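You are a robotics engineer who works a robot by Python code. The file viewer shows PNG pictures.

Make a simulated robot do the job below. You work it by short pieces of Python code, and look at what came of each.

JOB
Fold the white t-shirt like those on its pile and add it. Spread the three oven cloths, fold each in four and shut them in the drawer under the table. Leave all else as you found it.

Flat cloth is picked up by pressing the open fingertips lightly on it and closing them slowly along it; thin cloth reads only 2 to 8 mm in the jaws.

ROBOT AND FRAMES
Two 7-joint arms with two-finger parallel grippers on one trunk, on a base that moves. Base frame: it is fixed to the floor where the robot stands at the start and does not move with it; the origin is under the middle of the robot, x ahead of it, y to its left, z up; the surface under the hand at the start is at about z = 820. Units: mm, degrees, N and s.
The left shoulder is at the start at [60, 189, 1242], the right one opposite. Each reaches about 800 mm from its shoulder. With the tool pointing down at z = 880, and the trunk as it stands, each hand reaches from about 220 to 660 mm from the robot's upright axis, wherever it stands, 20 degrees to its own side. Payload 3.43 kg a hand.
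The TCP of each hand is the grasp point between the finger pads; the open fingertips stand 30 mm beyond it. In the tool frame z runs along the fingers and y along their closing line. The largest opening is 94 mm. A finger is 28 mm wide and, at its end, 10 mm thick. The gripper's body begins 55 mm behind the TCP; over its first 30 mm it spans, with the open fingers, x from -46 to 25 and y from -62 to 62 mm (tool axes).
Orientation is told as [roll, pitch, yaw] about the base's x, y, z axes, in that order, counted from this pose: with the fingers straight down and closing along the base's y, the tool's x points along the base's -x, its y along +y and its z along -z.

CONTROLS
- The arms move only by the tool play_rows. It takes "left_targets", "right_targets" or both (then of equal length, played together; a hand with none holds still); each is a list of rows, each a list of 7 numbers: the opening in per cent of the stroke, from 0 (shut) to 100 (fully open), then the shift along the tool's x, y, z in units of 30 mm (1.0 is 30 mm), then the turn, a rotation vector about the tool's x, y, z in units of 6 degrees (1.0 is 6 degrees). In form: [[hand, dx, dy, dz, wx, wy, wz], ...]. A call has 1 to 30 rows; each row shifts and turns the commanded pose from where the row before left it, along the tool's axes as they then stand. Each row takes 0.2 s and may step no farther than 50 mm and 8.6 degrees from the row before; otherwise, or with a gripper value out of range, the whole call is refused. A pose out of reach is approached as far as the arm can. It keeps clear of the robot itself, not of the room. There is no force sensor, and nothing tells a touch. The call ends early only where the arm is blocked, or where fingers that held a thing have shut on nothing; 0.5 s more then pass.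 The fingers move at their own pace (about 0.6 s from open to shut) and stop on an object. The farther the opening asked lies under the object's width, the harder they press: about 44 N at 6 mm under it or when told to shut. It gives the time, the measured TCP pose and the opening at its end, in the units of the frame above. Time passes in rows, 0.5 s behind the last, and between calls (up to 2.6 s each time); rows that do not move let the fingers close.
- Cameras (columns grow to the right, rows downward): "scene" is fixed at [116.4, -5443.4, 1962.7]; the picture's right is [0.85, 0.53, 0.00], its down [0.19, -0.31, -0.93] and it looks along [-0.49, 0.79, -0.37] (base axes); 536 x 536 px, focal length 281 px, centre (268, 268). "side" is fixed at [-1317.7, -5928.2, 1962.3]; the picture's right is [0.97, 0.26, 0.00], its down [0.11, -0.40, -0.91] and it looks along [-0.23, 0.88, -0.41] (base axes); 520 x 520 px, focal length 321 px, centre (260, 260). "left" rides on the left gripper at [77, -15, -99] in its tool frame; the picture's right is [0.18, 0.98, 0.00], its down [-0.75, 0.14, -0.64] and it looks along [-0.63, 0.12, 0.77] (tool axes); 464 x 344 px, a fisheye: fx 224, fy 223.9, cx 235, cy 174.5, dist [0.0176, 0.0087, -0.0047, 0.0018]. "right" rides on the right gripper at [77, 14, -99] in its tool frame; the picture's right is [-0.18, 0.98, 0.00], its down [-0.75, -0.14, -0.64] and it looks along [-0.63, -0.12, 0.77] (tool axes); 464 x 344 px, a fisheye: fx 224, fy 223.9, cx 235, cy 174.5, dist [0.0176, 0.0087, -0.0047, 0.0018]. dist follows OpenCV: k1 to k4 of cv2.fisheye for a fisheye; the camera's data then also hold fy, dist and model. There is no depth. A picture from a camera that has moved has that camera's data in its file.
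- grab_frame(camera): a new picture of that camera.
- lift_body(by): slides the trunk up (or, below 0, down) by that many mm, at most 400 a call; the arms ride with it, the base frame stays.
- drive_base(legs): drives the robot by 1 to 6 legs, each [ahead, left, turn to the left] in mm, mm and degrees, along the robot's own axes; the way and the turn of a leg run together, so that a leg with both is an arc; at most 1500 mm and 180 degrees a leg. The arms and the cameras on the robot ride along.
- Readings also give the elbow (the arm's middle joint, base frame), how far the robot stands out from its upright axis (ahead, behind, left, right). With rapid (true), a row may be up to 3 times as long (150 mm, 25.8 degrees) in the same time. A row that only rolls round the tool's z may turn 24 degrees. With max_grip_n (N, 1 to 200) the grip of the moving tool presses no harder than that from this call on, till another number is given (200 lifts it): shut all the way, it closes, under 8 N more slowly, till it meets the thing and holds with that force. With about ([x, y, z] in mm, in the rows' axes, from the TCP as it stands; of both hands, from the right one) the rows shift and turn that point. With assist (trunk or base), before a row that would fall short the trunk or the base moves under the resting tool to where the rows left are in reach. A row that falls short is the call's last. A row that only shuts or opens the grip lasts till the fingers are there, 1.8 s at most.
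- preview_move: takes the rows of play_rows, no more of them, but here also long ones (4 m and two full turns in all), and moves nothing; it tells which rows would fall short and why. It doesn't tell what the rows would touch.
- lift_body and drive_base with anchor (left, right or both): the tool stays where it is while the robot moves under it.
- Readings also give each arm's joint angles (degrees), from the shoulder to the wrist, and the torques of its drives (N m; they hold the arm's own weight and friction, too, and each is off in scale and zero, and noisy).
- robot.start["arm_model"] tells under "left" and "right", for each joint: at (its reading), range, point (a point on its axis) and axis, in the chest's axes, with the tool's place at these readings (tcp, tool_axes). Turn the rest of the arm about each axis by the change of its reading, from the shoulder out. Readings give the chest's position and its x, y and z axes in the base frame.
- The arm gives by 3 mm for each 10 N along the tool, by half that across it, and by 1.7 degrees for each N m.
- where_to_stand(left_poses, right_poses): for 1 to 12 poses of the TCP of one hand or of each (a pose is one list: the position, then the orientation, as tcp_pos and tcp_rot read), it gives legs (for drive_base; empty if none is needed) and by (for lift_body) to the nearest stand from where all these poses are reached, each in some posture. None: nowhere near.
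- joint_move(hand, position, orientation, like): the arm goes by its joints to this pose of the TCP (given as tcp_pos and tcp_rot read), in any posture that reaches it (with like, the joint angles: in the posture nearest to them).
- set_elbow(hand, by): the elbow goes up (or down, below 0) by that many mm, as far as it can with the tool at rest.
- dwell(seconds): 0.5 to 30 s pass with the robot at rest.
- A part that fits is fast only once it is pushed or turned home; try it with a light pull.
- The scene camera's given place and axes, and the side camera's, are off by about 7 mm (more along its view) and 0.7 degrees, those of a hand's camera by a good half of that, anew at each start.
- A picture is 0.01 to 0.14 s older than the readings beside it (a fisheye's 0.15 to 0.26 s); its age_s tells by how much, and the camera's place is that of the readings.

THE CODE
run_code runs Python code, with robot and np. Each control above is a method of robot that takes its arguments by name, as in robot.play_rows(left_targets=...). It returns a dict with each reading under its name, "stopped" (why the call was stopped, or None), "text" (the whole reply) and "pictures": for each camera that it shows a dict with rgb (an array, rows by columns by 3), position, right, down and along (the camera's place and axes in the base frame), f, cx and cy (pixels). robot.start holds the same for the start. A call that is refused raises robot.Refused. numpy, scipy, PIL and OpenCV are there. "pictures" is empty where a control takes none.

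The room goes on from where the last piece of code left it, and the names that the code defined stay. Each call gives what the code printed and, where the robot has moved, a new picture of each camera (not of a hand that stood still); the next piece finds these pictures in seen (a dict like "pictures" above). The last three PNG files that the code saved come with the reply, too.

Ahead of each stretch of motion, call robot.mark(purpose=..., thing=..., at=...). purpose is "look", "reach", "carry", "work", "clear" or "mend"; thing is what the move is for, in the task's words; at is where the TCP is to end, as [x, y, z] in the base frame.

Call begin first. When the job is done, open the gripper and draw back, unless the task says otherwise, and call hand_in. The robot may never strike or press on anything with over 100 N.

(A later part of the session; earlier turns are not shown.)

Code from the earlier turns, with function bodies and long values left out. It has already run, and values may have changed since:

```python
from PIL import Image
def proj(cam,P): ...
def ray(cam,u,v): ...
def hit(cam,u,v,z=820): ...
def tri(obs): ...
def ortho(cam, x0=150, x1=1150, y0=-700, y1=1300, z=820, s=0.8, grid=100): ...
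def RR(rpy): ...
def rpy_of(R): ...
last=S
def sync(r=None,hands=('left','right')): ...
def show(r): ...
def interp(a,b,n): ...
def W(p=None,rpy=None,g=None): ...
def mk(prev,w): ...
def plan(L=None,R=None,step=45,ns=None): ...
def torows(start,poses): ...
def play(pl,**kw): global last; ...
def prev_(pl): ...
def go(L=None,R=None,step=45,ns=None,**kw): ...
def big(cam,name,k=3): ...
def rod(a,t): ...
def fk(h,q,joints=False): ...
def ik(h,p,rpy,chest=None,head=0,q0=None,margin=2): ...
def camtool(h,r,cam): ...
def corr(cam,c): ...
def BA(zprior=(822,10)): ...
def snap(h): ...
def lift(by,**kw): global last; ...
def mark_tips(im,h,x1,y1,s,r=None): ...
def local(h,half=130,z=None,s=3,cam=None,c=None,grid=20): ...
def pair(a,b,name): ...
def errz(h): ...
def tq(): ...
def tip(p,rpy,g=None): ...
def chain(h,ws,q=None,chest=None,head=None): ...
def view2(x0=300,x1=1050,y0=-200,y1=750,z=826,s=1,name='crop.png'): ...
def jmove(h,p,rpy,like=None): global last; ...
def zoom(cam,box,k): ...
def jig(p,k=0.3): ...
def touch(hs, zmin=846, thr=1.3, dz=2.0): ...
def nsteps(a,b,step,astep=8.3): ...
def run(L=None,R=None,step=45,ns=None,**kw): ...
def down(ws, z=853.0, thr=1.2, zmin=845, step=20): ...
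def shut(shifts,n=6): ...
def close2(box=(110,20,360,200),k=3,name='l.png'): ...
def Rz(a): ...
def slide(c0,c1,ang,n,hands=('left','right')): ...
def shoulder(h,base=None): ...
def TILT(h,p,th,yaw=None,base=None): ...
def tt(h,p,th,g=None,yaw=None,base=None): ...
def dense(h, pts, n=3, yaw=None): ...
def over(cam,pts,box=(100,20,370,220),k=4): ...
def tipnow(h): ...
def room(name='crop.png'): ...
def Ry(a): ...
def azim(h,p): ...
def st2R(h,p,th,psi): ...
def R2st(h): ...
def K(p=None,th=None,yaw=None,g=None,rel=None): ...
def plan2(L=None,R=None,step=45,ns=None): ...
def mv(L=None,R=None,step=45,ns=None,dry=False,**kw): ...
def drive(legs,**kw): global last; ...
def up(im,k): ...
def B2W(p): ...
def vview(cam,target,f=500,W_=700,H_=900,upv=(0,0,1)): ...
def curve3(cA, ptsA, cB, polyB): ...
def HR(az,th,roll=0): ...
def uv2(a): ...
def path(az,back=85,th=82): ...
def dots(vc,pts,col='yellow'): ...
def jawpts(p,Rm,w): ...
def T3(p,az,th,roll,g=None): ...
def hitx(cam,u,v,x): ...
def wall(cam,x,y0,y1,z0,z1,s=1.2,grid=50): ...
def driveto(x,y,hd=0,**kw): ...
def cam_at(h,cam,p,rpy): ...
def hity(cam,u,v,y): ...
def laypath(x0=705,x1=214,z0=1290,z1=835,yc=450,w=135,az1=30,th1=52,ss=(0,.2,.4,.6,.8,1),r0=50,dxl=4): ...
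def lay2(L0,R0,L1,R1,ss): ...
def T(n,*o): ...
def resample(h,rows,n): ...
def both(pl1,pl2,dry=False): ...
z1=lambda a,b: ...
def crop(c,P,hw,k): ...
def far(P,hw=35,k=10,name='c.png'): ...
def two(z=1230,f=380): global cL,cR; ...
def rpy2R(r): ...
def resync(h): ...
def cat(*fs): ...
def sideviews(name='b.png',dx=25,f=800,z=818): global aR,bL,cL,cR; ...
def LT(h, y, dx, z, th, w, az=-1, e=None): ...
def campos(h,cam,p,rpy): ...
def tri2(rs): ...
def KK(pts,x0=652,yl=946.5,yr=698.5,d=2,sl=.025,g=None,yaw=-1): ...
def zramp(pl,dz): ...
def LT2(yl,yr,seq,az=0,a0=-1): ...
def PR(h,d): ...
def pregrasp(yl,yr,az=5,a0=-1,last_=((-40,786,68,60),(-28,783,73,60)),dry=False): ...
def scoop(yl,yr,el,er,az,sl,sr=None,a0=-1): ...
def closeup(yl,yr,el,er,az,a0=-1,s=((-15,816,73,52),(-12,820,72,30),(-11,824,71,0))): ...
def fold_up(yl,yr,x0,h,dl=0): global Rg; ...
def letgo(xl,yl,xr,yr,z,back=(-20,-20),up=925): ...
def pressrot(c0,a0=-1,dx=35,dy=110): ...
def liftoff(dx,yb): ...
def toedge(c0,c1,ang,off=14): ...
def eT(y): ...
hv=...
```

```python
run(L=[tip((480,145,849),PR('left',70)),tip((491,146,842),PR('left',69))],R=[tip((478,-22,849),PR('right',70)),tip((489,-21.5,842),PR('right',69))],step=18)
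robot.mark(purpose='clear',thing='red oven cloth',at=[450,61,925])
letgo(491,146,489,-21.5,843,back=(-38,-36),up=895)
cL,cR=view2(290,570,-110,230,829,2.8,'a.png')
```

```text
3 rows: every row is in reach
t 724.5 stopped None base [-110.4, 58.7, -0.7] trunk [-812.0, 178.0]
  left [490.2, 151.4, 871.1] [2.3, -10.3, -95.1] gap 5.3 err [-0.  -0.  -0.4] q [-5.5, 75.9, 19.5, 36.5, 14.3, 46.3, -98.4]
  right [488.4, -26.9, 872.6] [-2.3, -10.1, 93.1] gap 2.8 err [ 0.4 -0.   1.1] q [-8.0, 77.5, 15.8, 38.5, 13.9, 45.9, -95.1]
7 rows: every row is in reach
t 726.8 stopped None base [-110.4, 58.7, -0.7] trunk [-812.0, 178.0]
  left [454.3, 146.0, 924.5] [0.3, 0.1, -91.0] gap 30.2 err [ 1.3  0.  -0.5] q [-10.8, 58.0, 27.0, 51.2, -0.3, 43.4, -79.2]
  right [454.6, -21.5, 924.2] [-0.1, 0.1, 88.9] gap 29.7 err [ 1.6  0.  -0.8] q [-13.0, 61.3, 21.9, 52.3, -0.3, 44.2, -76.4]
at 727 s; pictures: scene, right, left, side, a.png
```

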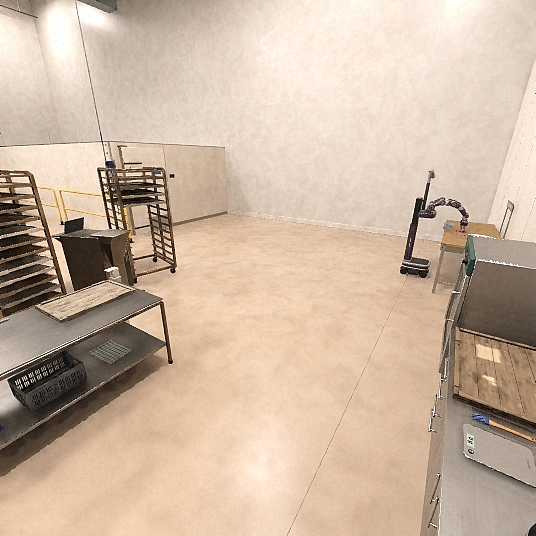

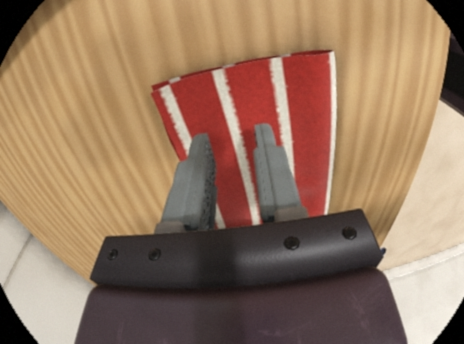

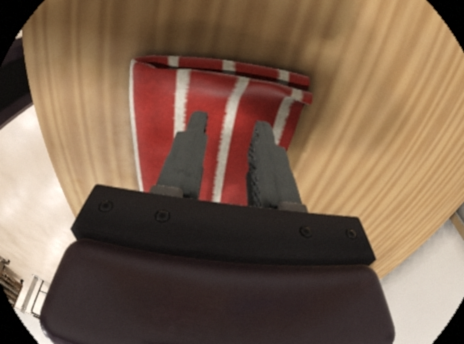

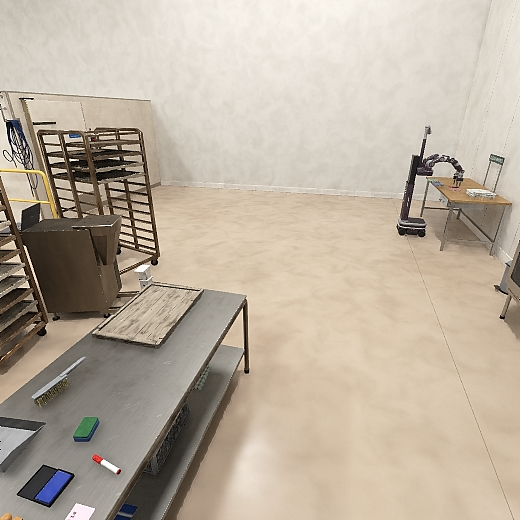

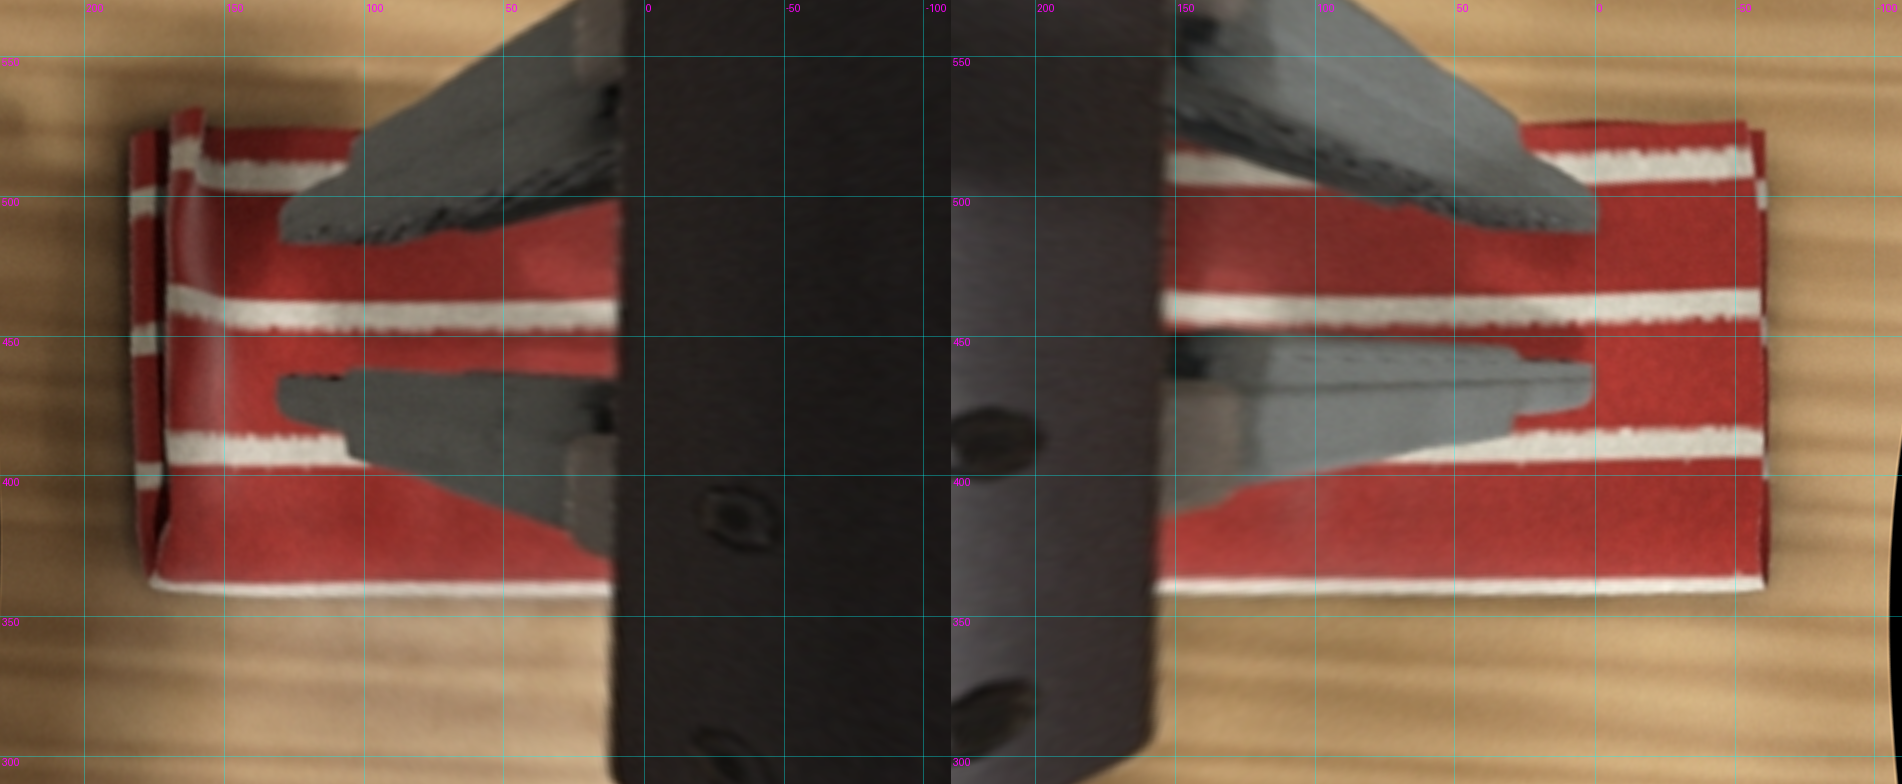

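```python
robot.mark(purpose='carry',thing='red oven cloth',at=[274,85,857])
toedge(np.array([441,60.]),np.array([260,80.]),-1)
cL,cR=view2(130,390,-90,250,827,2.8,'b.png');hv+=[cL,cR]
im=Image.new('RGB',(1950,1000))
vs=[]
for i,c in enumerate(hv):
    v=vview(c,(190,-270,735),f=1.4*np.linalg.norm(c['position']-[190,-270,735]),W_=650,H_=330);vs.append(v);print(i,np.round(c['position']))
    im.paste(Image.fromarray(v['rgb']),(650*(i%3),333*(i//3)))
im.save('a.png')
```

```text
5 rows: every row is in reach
t 728.0 stopped None base [-110.4, 58.7, -0.7] trunk [-812.0, 178.0]
  left [455.8, 134.7, 857.4] [0.5, 0.2, -90.9] gap 58.4 err [ 0.8 -0.3  3.9] q [-12.0, 72.0, 23.5, 42.2, -0.4, 41.9, -77.9]
  right [454.6, -14.8, 859.1] [-0.4, 0.0, 88.9] gap 58.7 err [-0.4  0.2  3.4] q [-13.6, 74.1, 19.3, 43.8, -0.1, 42.5, -75.9]
10 rows: every row is in reach
t 730.5 stopped None base [-110.4, 58.7, -0.7] trunk [-812.0, 178.0]
  left [278.8, 154.1, 855.8] [0.7, -0.2, -92.0] gap 58.4 err [ 3.5 -0.6  4.3] q [-15.1, 39.6, 52.0, 79.3, 0.4, 8.3, -76.6]
  right [274.6, 5.5, 857.4] [-0.6, 0.2, 87.9] gap 58.7 err [1.9 0.7 3.7] q [-23.7, 43.4, 45.9, 80.2, -2.4, 10.1, -62.6]
0 [160.  51. 952.]
1 [ 379. -136. 1108.]
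2 [ 391.  232. 1113.]
3 [ 224. -107. 1108.]
4 [ 234.  260. 1113.]
5 [ 81. 245. 857.]
6 [  77. -120.  852.]
7 [271. 230. 956.]
8 [255. -73. 954.]
at 731 s; pictures: scene, right, left, side, b.png, a.png
```

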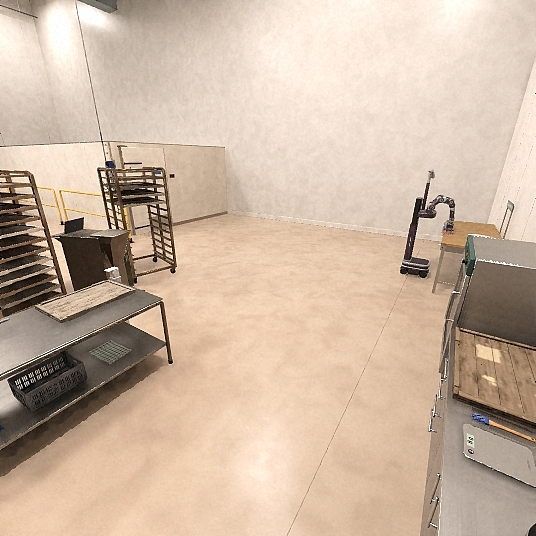

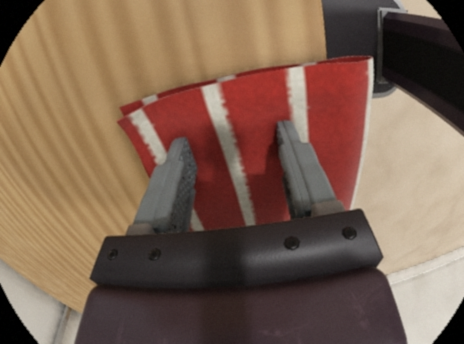

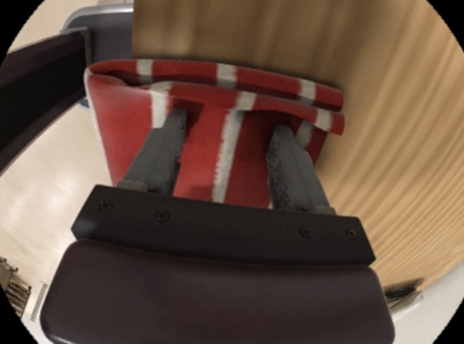

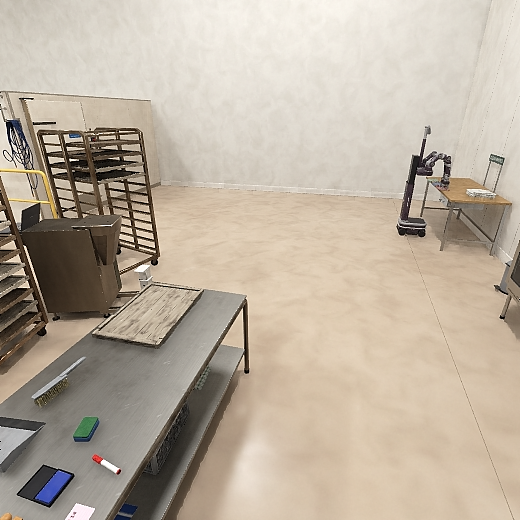

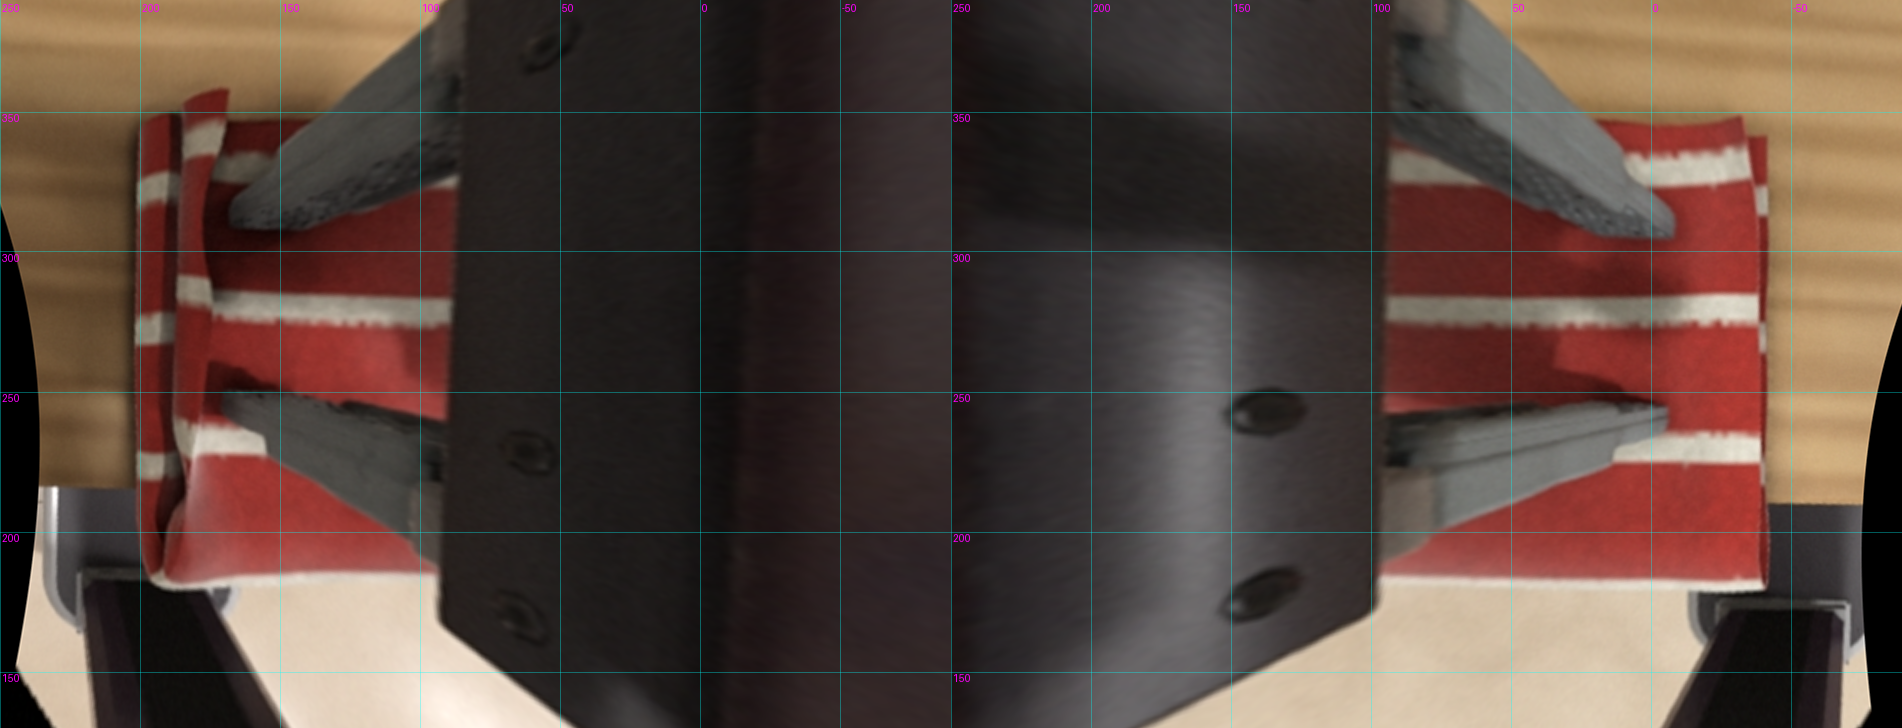

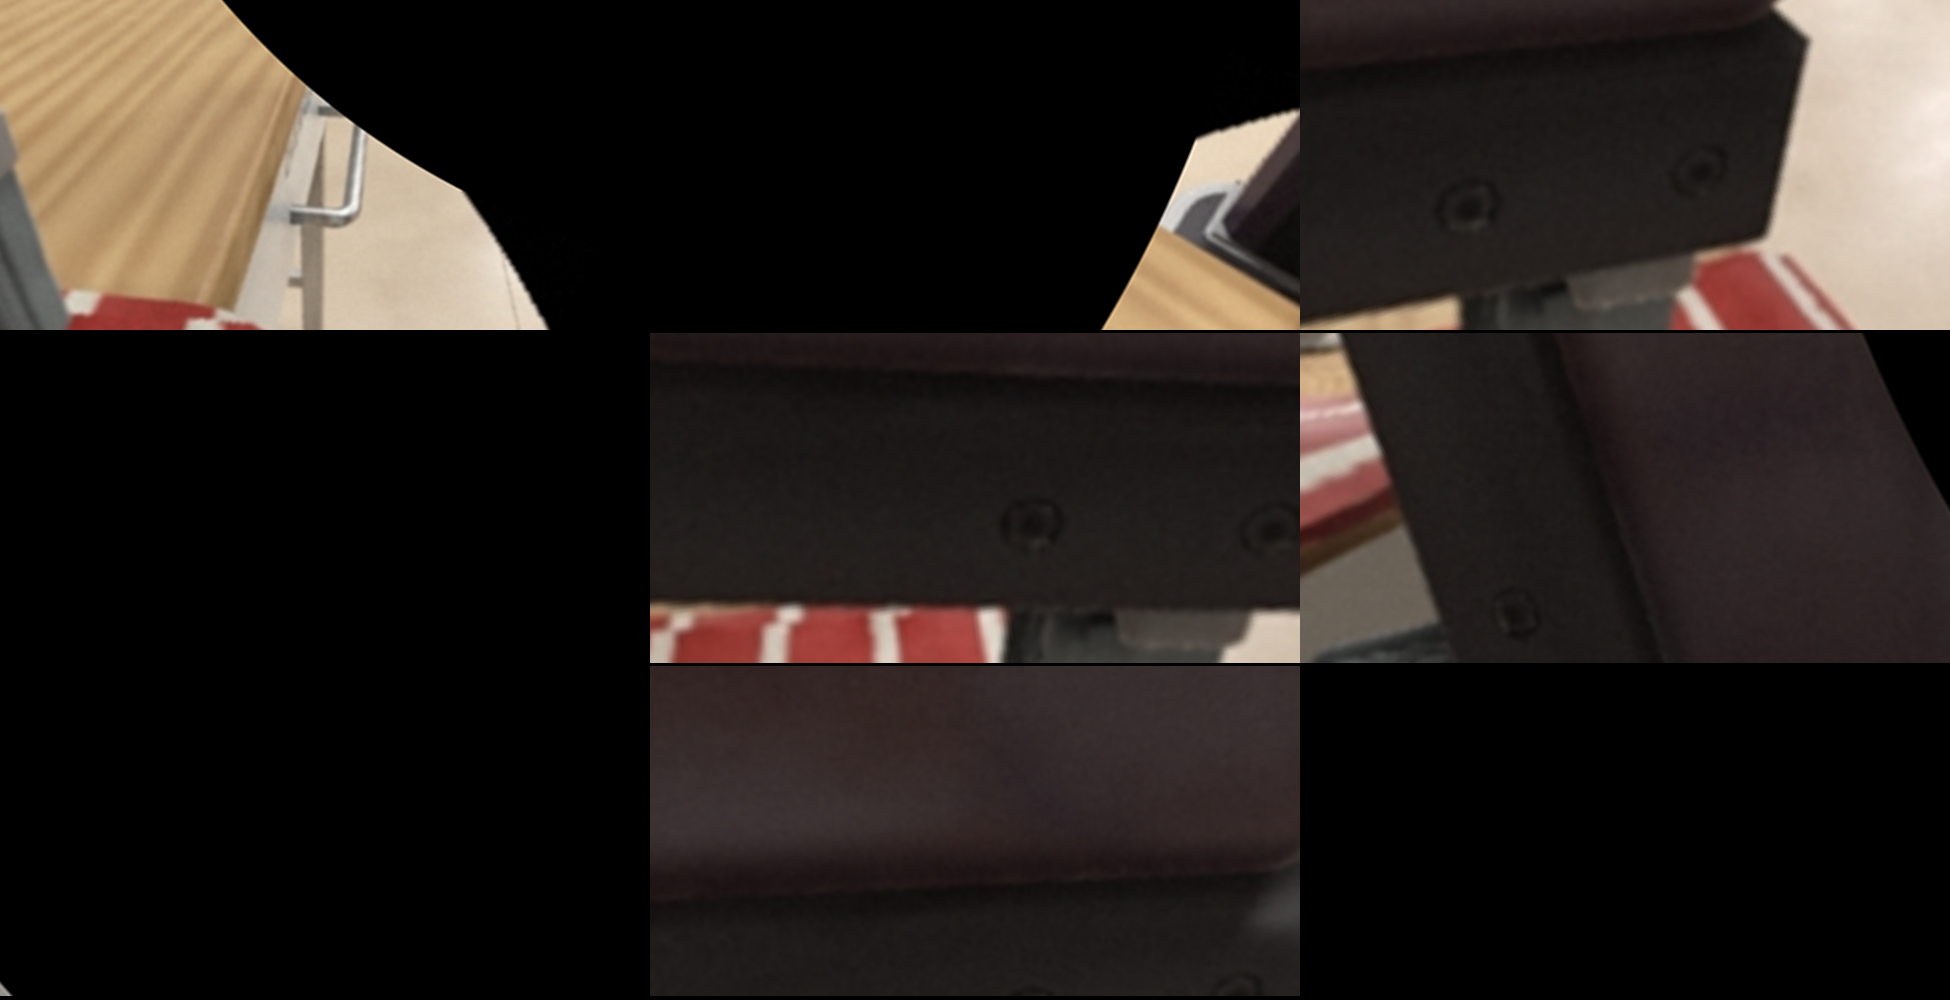

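```python
v=vs[0]
for x in(199,202,205): print(x,np.round(hitx(v,291,214,x)),np.round(hitx(v,318,110,x)))
for z in(725,735,745): print(z,np.round(hit(v,291,214,z)),np.round(hit(v,350,212,z)),np.round(hit(v,358,135,z)),np.round(hit(v,318,110,z)))
far((200,-270,740),22,15)
v=vview(hv[0],(190,-250,735),f=1300,W_=900,H_=900);Image.fromarray(v['rgb']).save('a.png')
```

```text
199 [ 199. -172.  768.] [ 199. -309.  758.]
202 [ 202. -189.  754.] [ 202. -337.  743.]
205 [ 205. -206.  740.] [ 205. -365.  728.]
725 [ 208. -225.  725.] [ 170. -231.  725.] [ 169. -331.  725.] [ 206. -371.  725.]
735 [ 206. -213.  735.] [ 169. -218.  735.] [ 168. -314.  735.] [ 204. -352.  735.]
745 [ 204. -201.  745.] [ 169. -206.  745.] [ 168. -297.  745.] [ 202. -333.  745.]
at 731 s; pictures: c.png, a.png
```

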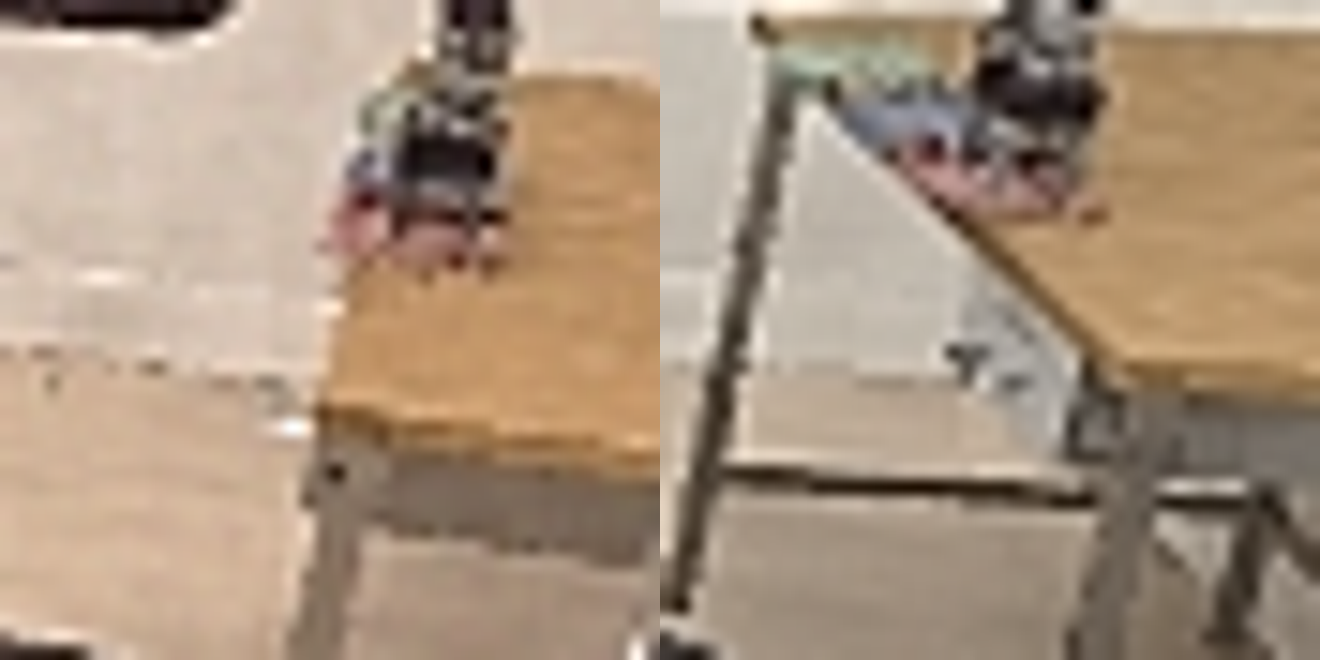

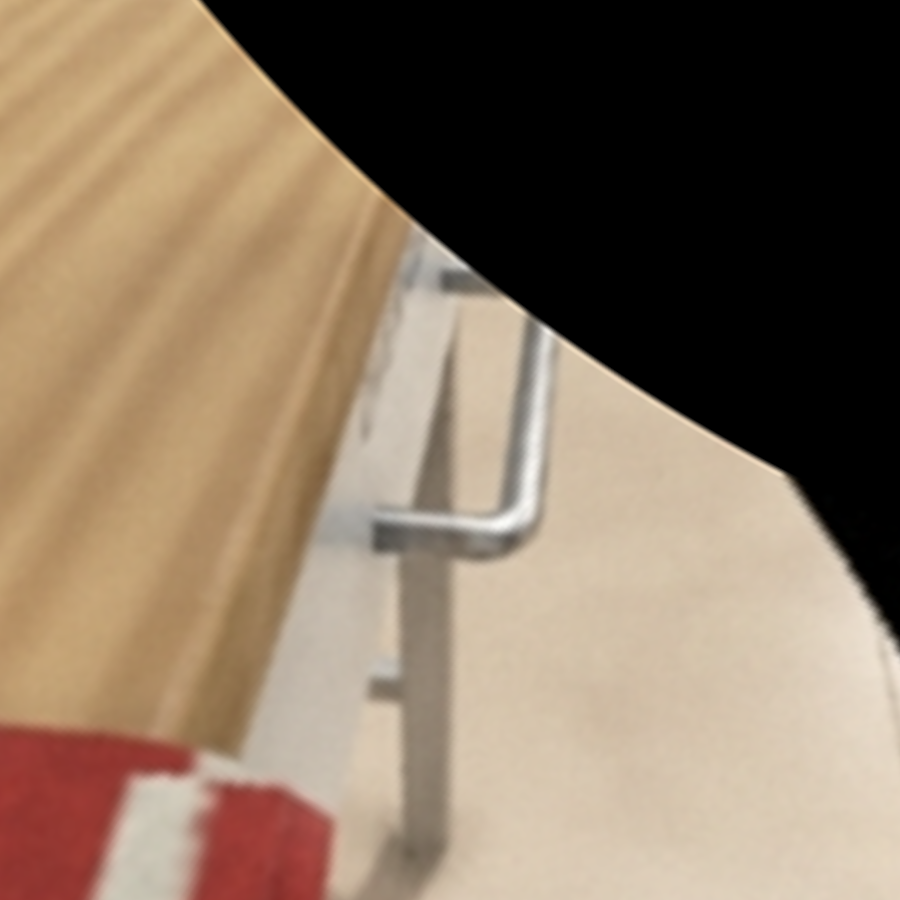

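```python
tl,tr=tipnow('left'),tipnow('right')
robot.mark(purpose='reach',thing='drawer',at=[158,-283,741])
mv(L=[K((tl[0]+5,tl[1],855),0,-92,62),K((320,170,925),2,-91,64),K((372,172,985),5,-91,64)],R=[K((tr[0]+5,tr[1],855),0,88,62),K((320,-40,925),2,89,55),K((372,-100,985),8,89,45)],step=[30,45,45])
driveto(-470,62,-1)
print(tipnow('right'))
mv(R=[K((40,-190,930),25,87,42),K((65,-262,850),42,88,42)])
hA=snap('right')
run(R=[T3((95,-281,800),-1,55,90,42)])
hB=snap('right')
vA=vview(hA,(175,-283,733),f=700,W_=950,H_=700);vB=vview(hB,(175,-283,733),f=600,W_=950,H_=700)
im=Image.new('RGB',(1900,700));im.paste(Image.fromarray(vA['rgb']),(0,0));im.paste(Image.fromarray(vB['rgb']),(950,0));im.save('a.png')
```

```text
8 rows: every row is in reach
t 732.8 stopped None base [-110.4, 58.7, -0.7] trunk [-812.0, 178.0]
  left [370.2, 171.9, 1014.9] [4.6, -0.8, -90.9] gap 61.3 err [ 0.8 -0.6  0. ] q [-9.4, 24.5, 39.1, 81.8, 0.1, 29.8, -80.8]
  right [368.0, -100.3, 1014.3] [-7.8, -0.7, 89.3] gap 42.7 err [ 0.2  0.  -0.4] q [-4.9, 23.9, 37.1, 87.5, 0.1, 23.4, -85.2]
t 735.5 stopped None base [-460.5, 62.3, -0.8] trunk [-812.0, 178.0]
  left [17.3, 175.6, 1015.4] [4.9, -0.8, -90.8] gap 61.3 err [0. 0. 0.] q [-9.4, 24.3, 39.3, 82.1, 0.1, 29.4, -80.8]
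  right [15.1, -96.8, 1014.8] [-7.9, -0.7, 89.4] gap 42.7 err [0. 0. 0.] q [-4.9, 23.9, 37.2, 87.6, 0.0, 23.3, -85.0]
[ 19.22691189 -96.48016695 985.08693376]
6 rows: every row is in reach
t 737.2 stopped None base [-460.4, 62.3, -0.8] trunk [-812.0, 178.0]
  left [18.6, 174.6, 1014.5] [4.8, -0.8, -90.8] gap 61.3 err [ 1.3 -1.  -0.9] q [-9.4, 24.4, 39.3, 82.0, 0.1, 29.3, -80.8]
  right [47.1, -257.1, 871.6] [-41.0, 9.0, 84.6] gap 39.7 err [ 1.4 -0.6 -0.7] q [15.4, 46.8, 51.6, 75.9, -0.5, -36.3, -103.5]
3 rows: every row is in reach
t 738.9 stopped None base [-460.5, 62.3, -0.8] trunk [-812.0, 178.0]
  left [18.5, 174.8, 1014.5] [4.8, -0.8, -90.8] gap 61.3 err [ 1.2 -0.8 -0.9] q [-9.4, 24.4, 39.3, 82.0, 0.1, 29.3, -80.8]
  right [72.5, -280.6, 816.3] [-54.8, -0.1, 88.9] gap 39.7 err [ 2.1 -0.  -0.9] q [25.2, 68.0, 47.1, 58.5, -26.9, -49.2, -86.4]
at 739 s; pictures: scene, right, left, side, a.png
```

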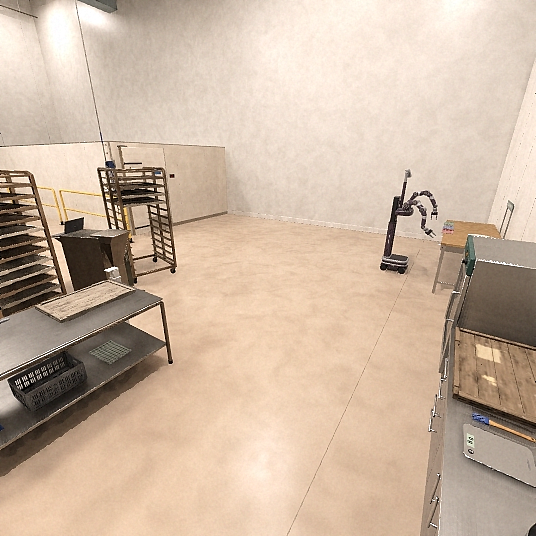

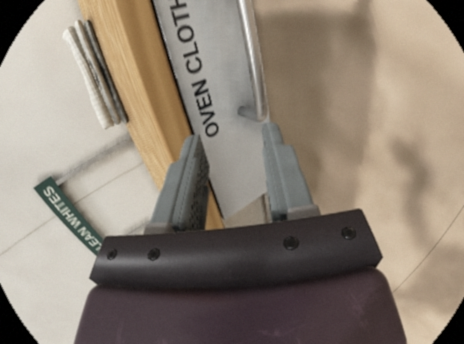

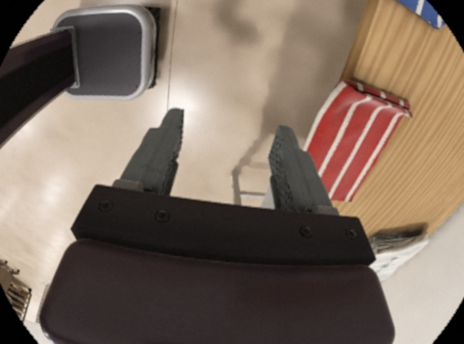

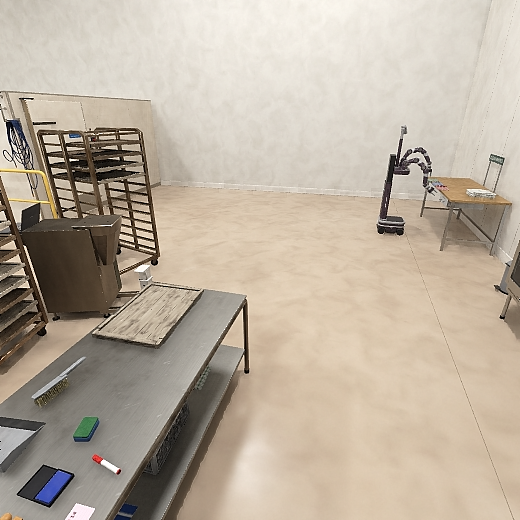

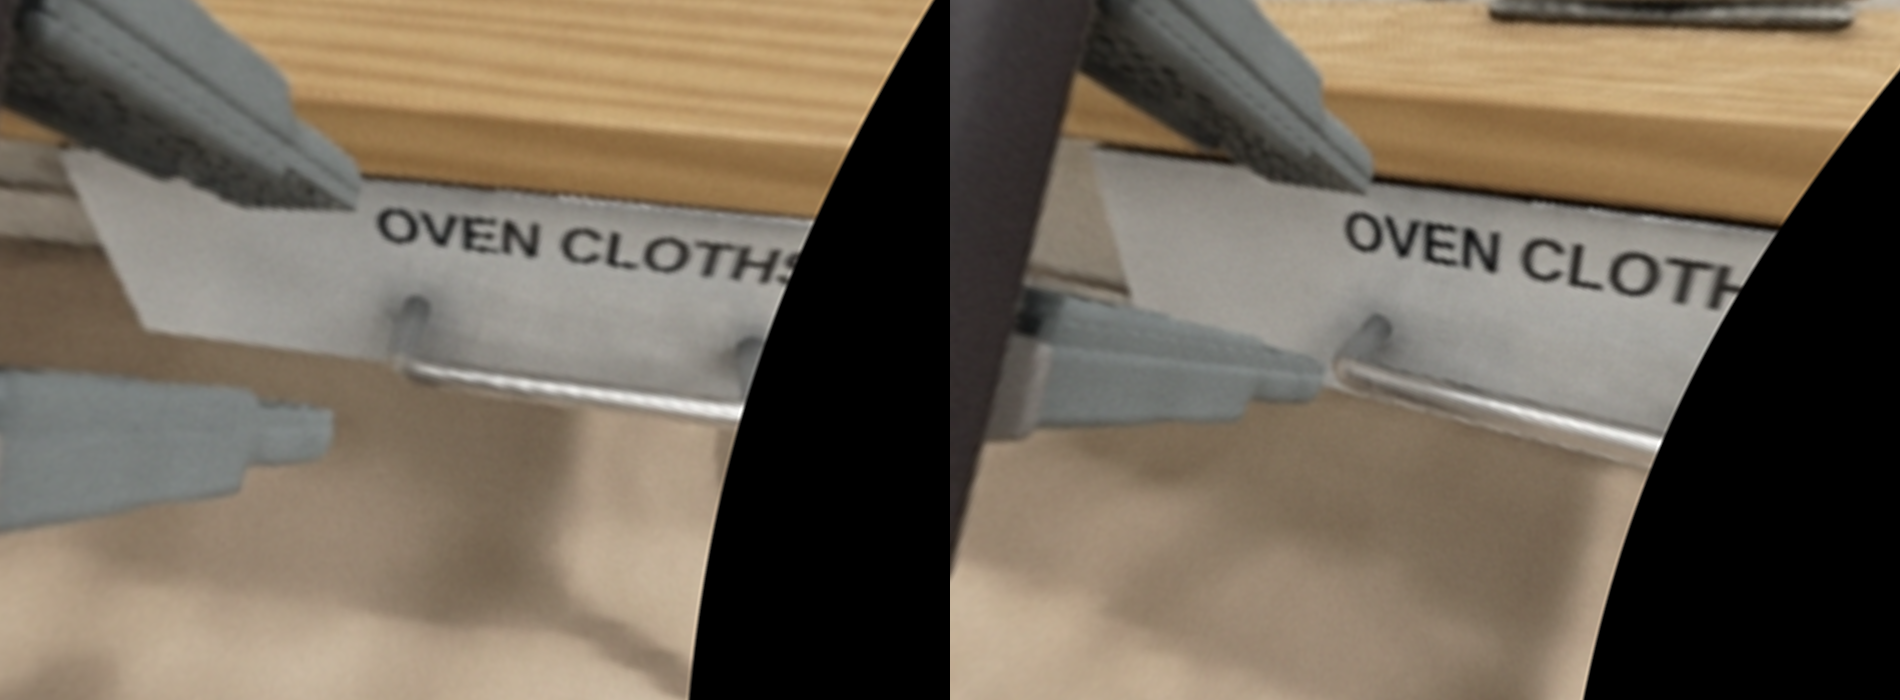

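```python
v0=vview(hv[0],(190,-250,735),f=1300,W_=900,H_=900)
T('root L',(vA,417,307),(vB,430,326),(v0,375,528))
T('root L AB',(vA,417,307),(vB,430,326))
T('corner',(vA,412,368),(vB,393,370),(v0,515,530))
T('front TL',(vA,63,148),(vB,143,148))
T('root R',(vA,750,350),(v0,442,279))
T('O',(vA,395,226),(vB,413,232))
def plane(cam,p,q):
    n=np.cross(ray(cam,*p),ray(cam,*q));n/=np.linalg.norm(n);return n,n@cam['position']
Ps=[plane(vA,(450,377),(735,413)),plane(vB,(430,381),(700,450)),plane(v0,(541,340),(522,490))]
for y in(-240,-285,-330):
    A=np.array([[n[0],n[2]] for n,d in Ps]);b_=np.array([d-n[1]*y for n,d in Ps]);s=np.linalg.lstsq(A,b_,rcond=None)[0];print(y,np.round(s,1),np.round(A@s-b_,1))
print(hitx(vA,145,328,203))
```

```text
root L [ 214. -244.  714.] [4.  1.6 4.8]
root L AB [ 211. -247.  719.] [1.8 1.8]
corner [ 173. -248.  714.] [6.4 3.4 5. ]
front TL [212. -92. 789.] [1.8 1.8]
root R [ 211. -405.  711.] [4.8 4.8]
O [ 213. -240.  765.] [1.5 1.5]
-240 [169.7 718.5] [ 0.9 -0.8  0.2]
-285 [168.9 718.4] [ 1.5 -1.3  0.4]
-330 [168.  718.2] [ 2.1 -1.8  0.5]
[ 203.         -101.18043934  691.66976017]
at 739 s; pictures: none, as the robot has not moved
```

```python
robot.mark(purpose='reach',thing='drawer',at=[158,-322,726])
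lift(-70)
Rh=HR(-1,56,90);zt=Rh[:,2];bar=np.array([168.5,-322,718.3])
run(R=[tip(bar-32*zt,Rh,40),tip(bar+15*zt,Rh,40)],step=[35,18])
hC=snap('right');vC=vview(hC,bar,f=900,W_=1000,H_=800)
dots(vC,[bar+[0,k,0] for k in(-30,-14,0,14,30,60)]).save('a.png')
```

```text
t 740.3 stopped None base [-460.4, 62.3, -0.8] trunk [-742.0, 248.0]
  left [18.0, 174.3, 945.3] [4.8, -0.8, -90.8] gap 61.3 err [0. 0. 0.] q [-9.5, 24.2, 39.8, 81.7, 0.1, 29.4, -80.7]
  right [72.1, -281.0, 746.5] [-54.8, -0.1, 88.9] gap 39.7 err [0. 0. 0.] q [25.3, 68.4, 46.6, 58.7, -27.1, -49.3, -86.5]
5 rows: every row is in reach
t 741.8 stopped None base [-460.4, 62.3, -0.8] trunk [-742.0, 248.0]
  left [18.1, 174.1, 944.9] [4.8, -0.8, -90.8] gap 61.3 err [ 0.1 -0.2 -0.4] q [-9.5, 24.2, 39.8, 81.8, 0.0, 29.2, -80.7]
  right [156.2, -322.2, 727.8] [-56.2, 0.1, 89.0] gap 36.7 err [ 0.1 -0.4  1.1] q [25.5, 88.8, 26.8, 39.7, -37.9, -35.1, -72.2]
at 742 s; pictures: scene, right, left, side, a.png
```

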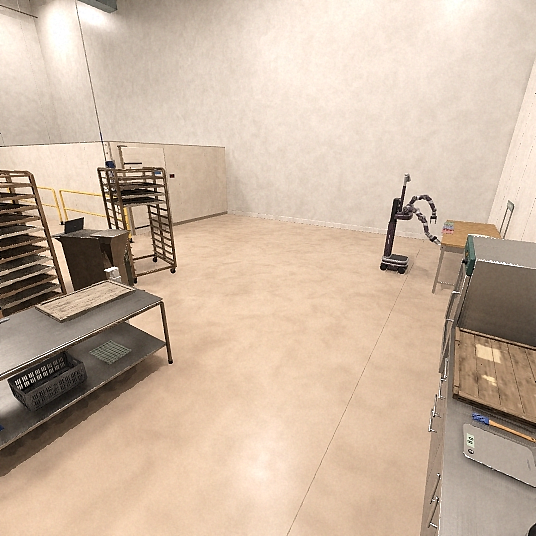

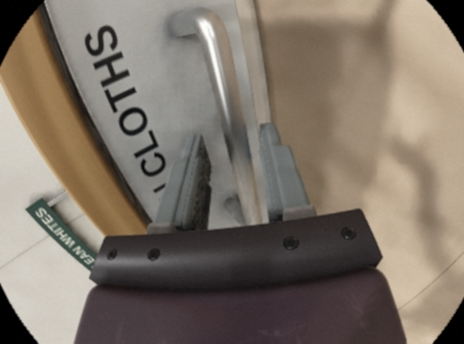

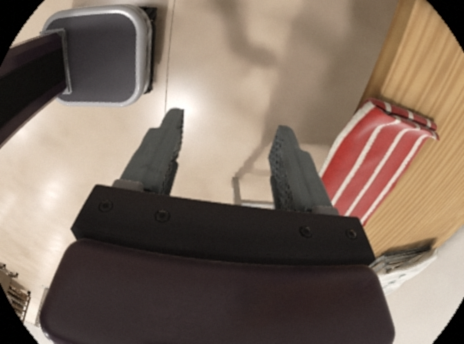

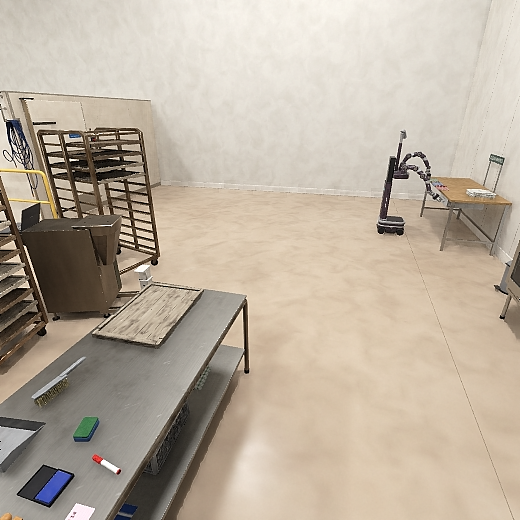

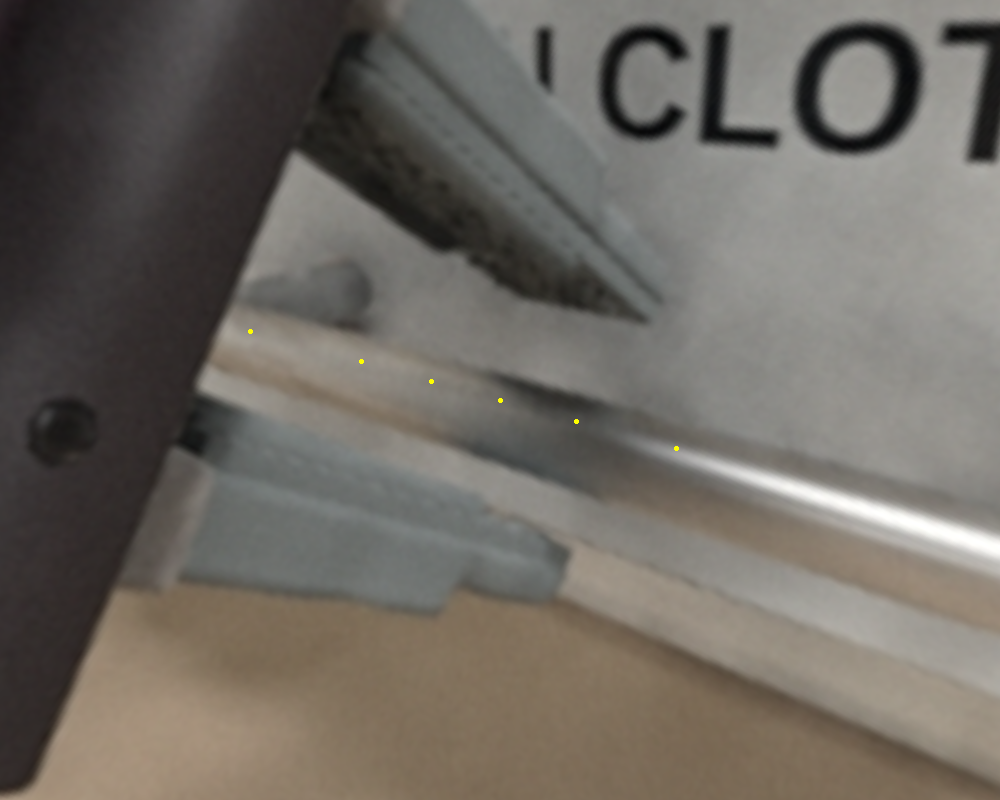

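```python
n=Rh[:,1]*np.sign(Rh[2,1]);G=bar+17*zt-3*n
go(R=[tip(G,Rh,0)],ns=[4])
robot.mark(purpose='work',thing='drawer',at=[-160,-316,724])
ax=np.array([-1,.0185,0])
r=go(R=[tip(G+40*ax,Rh,0)],ns=[4]);print(last['right_joint torques'])
```

```text
t 743.5 stopped None base [-460.5, 62.4, -0.8] trunk [-742.0, 248.0]
  left [17.5, 175.2, 945.4] [4.8, -0.8, -90.8] gap 61.3 err [-0.5  0.9  0.1] q [-9.4, 24.3, 39.8, 81.7, 0.1, 29.3, -80.8]
  right [155.2, -321.9, 724.1] [-56.1, 0.2, 89.4] gap 13.8 err [-0.8 -0.1  1. ] q [25.6, 90.2, 25.8, 38.9, -38.8, -34.7, -71.6]
t 744.8 stopped None base [-460.5, 62.3, -0.8] trunk [-742.0, 248.0]
  left [18.0, 174.9, 945.2] [4.8, -0.8, -90.8] gap 61.3 err [ 0.   0.6 -0.1] q [-9.4, 24.2, 39.8, 81.8, 0.1, 29.3, -80.8]
  right [117.1, -321.3, 723.7] [-56.3, 0.4, 89.1] gap 13.8 err [ 1.1 -0.3  0.6] q [27.8, 83.0, 34.7, 45.0, -35.2, -41.5, -78.6]
[0.15, -14.62, -6.2, -2.9, 0.4, -0.64, 0.08]
at 745 s; pictures: scene, right, side
```

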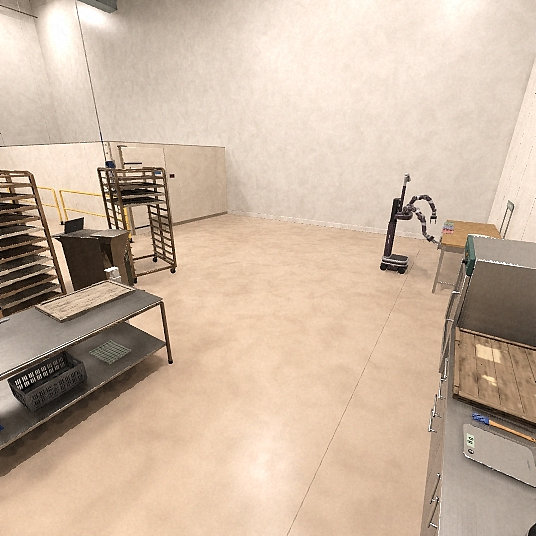

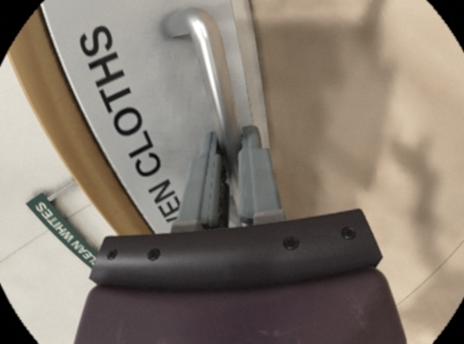

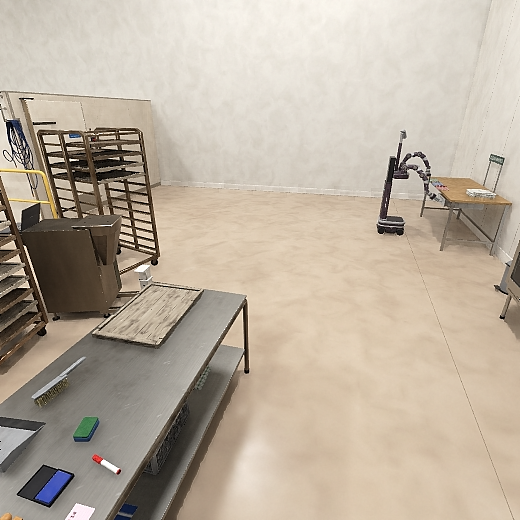

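```python
chain('right',[tip(G+d*ax,Rh,0) for d in(150,250,330)])
r=run(R=[tip(G+220*ax,Rh,0),tip(G+250*ax,Rh,0)],step=[30,15]);print(last['right_joint torques'])
cL=snap('left');v=vview(cL,(80,-320,730),f=700,W_=900,H_=700);Image.fromarray(v['rgb']).save('a.png');far((100,-320,740),30,11)
```

```text
right [   6. -319.  723.] [-56.  -0.  89.] 0.0 [ 37.  72.  49.  59. -37. -56. -90.]
right [ -94. -317.  723.] [-56.  -0.  89.] 0.0 [  52.   68.   58.   67.  -46.  -64. -101.]
right [-174. -316.  723.] [-56.  -0.  89.] 0.0 [  71.   68.   61.   70.  -61.  -64. -110.]
10 rows: every row is in reach
t 747.2 stopped None base [-460.5, 62.3, -0.8] trunk [-742.0, 248.0]
  left [18.1, 174.3, 945.0] [4.8, -0.7, -90.8] gap 61.3 err [ 0.1  0.  -0.3] q [-9.3, 24.3, 39.8, 81.7, 0.2, 29.3, -81.0]
  right [-92.5, -319.9, 721.7] [-56.0, 0.6, 89.1] gap 13.8 err [ 1.5 -2.7 -1.4] q [52.5, 67.4, 59.2, 65.0, -46.6, -63.7, -101.0]
[-0.46, -9.9, -1.01, 1.66, -1.4, -1.12, 0.12]
at 747 s; pictures: scene, right, side, a.png, c.png
```

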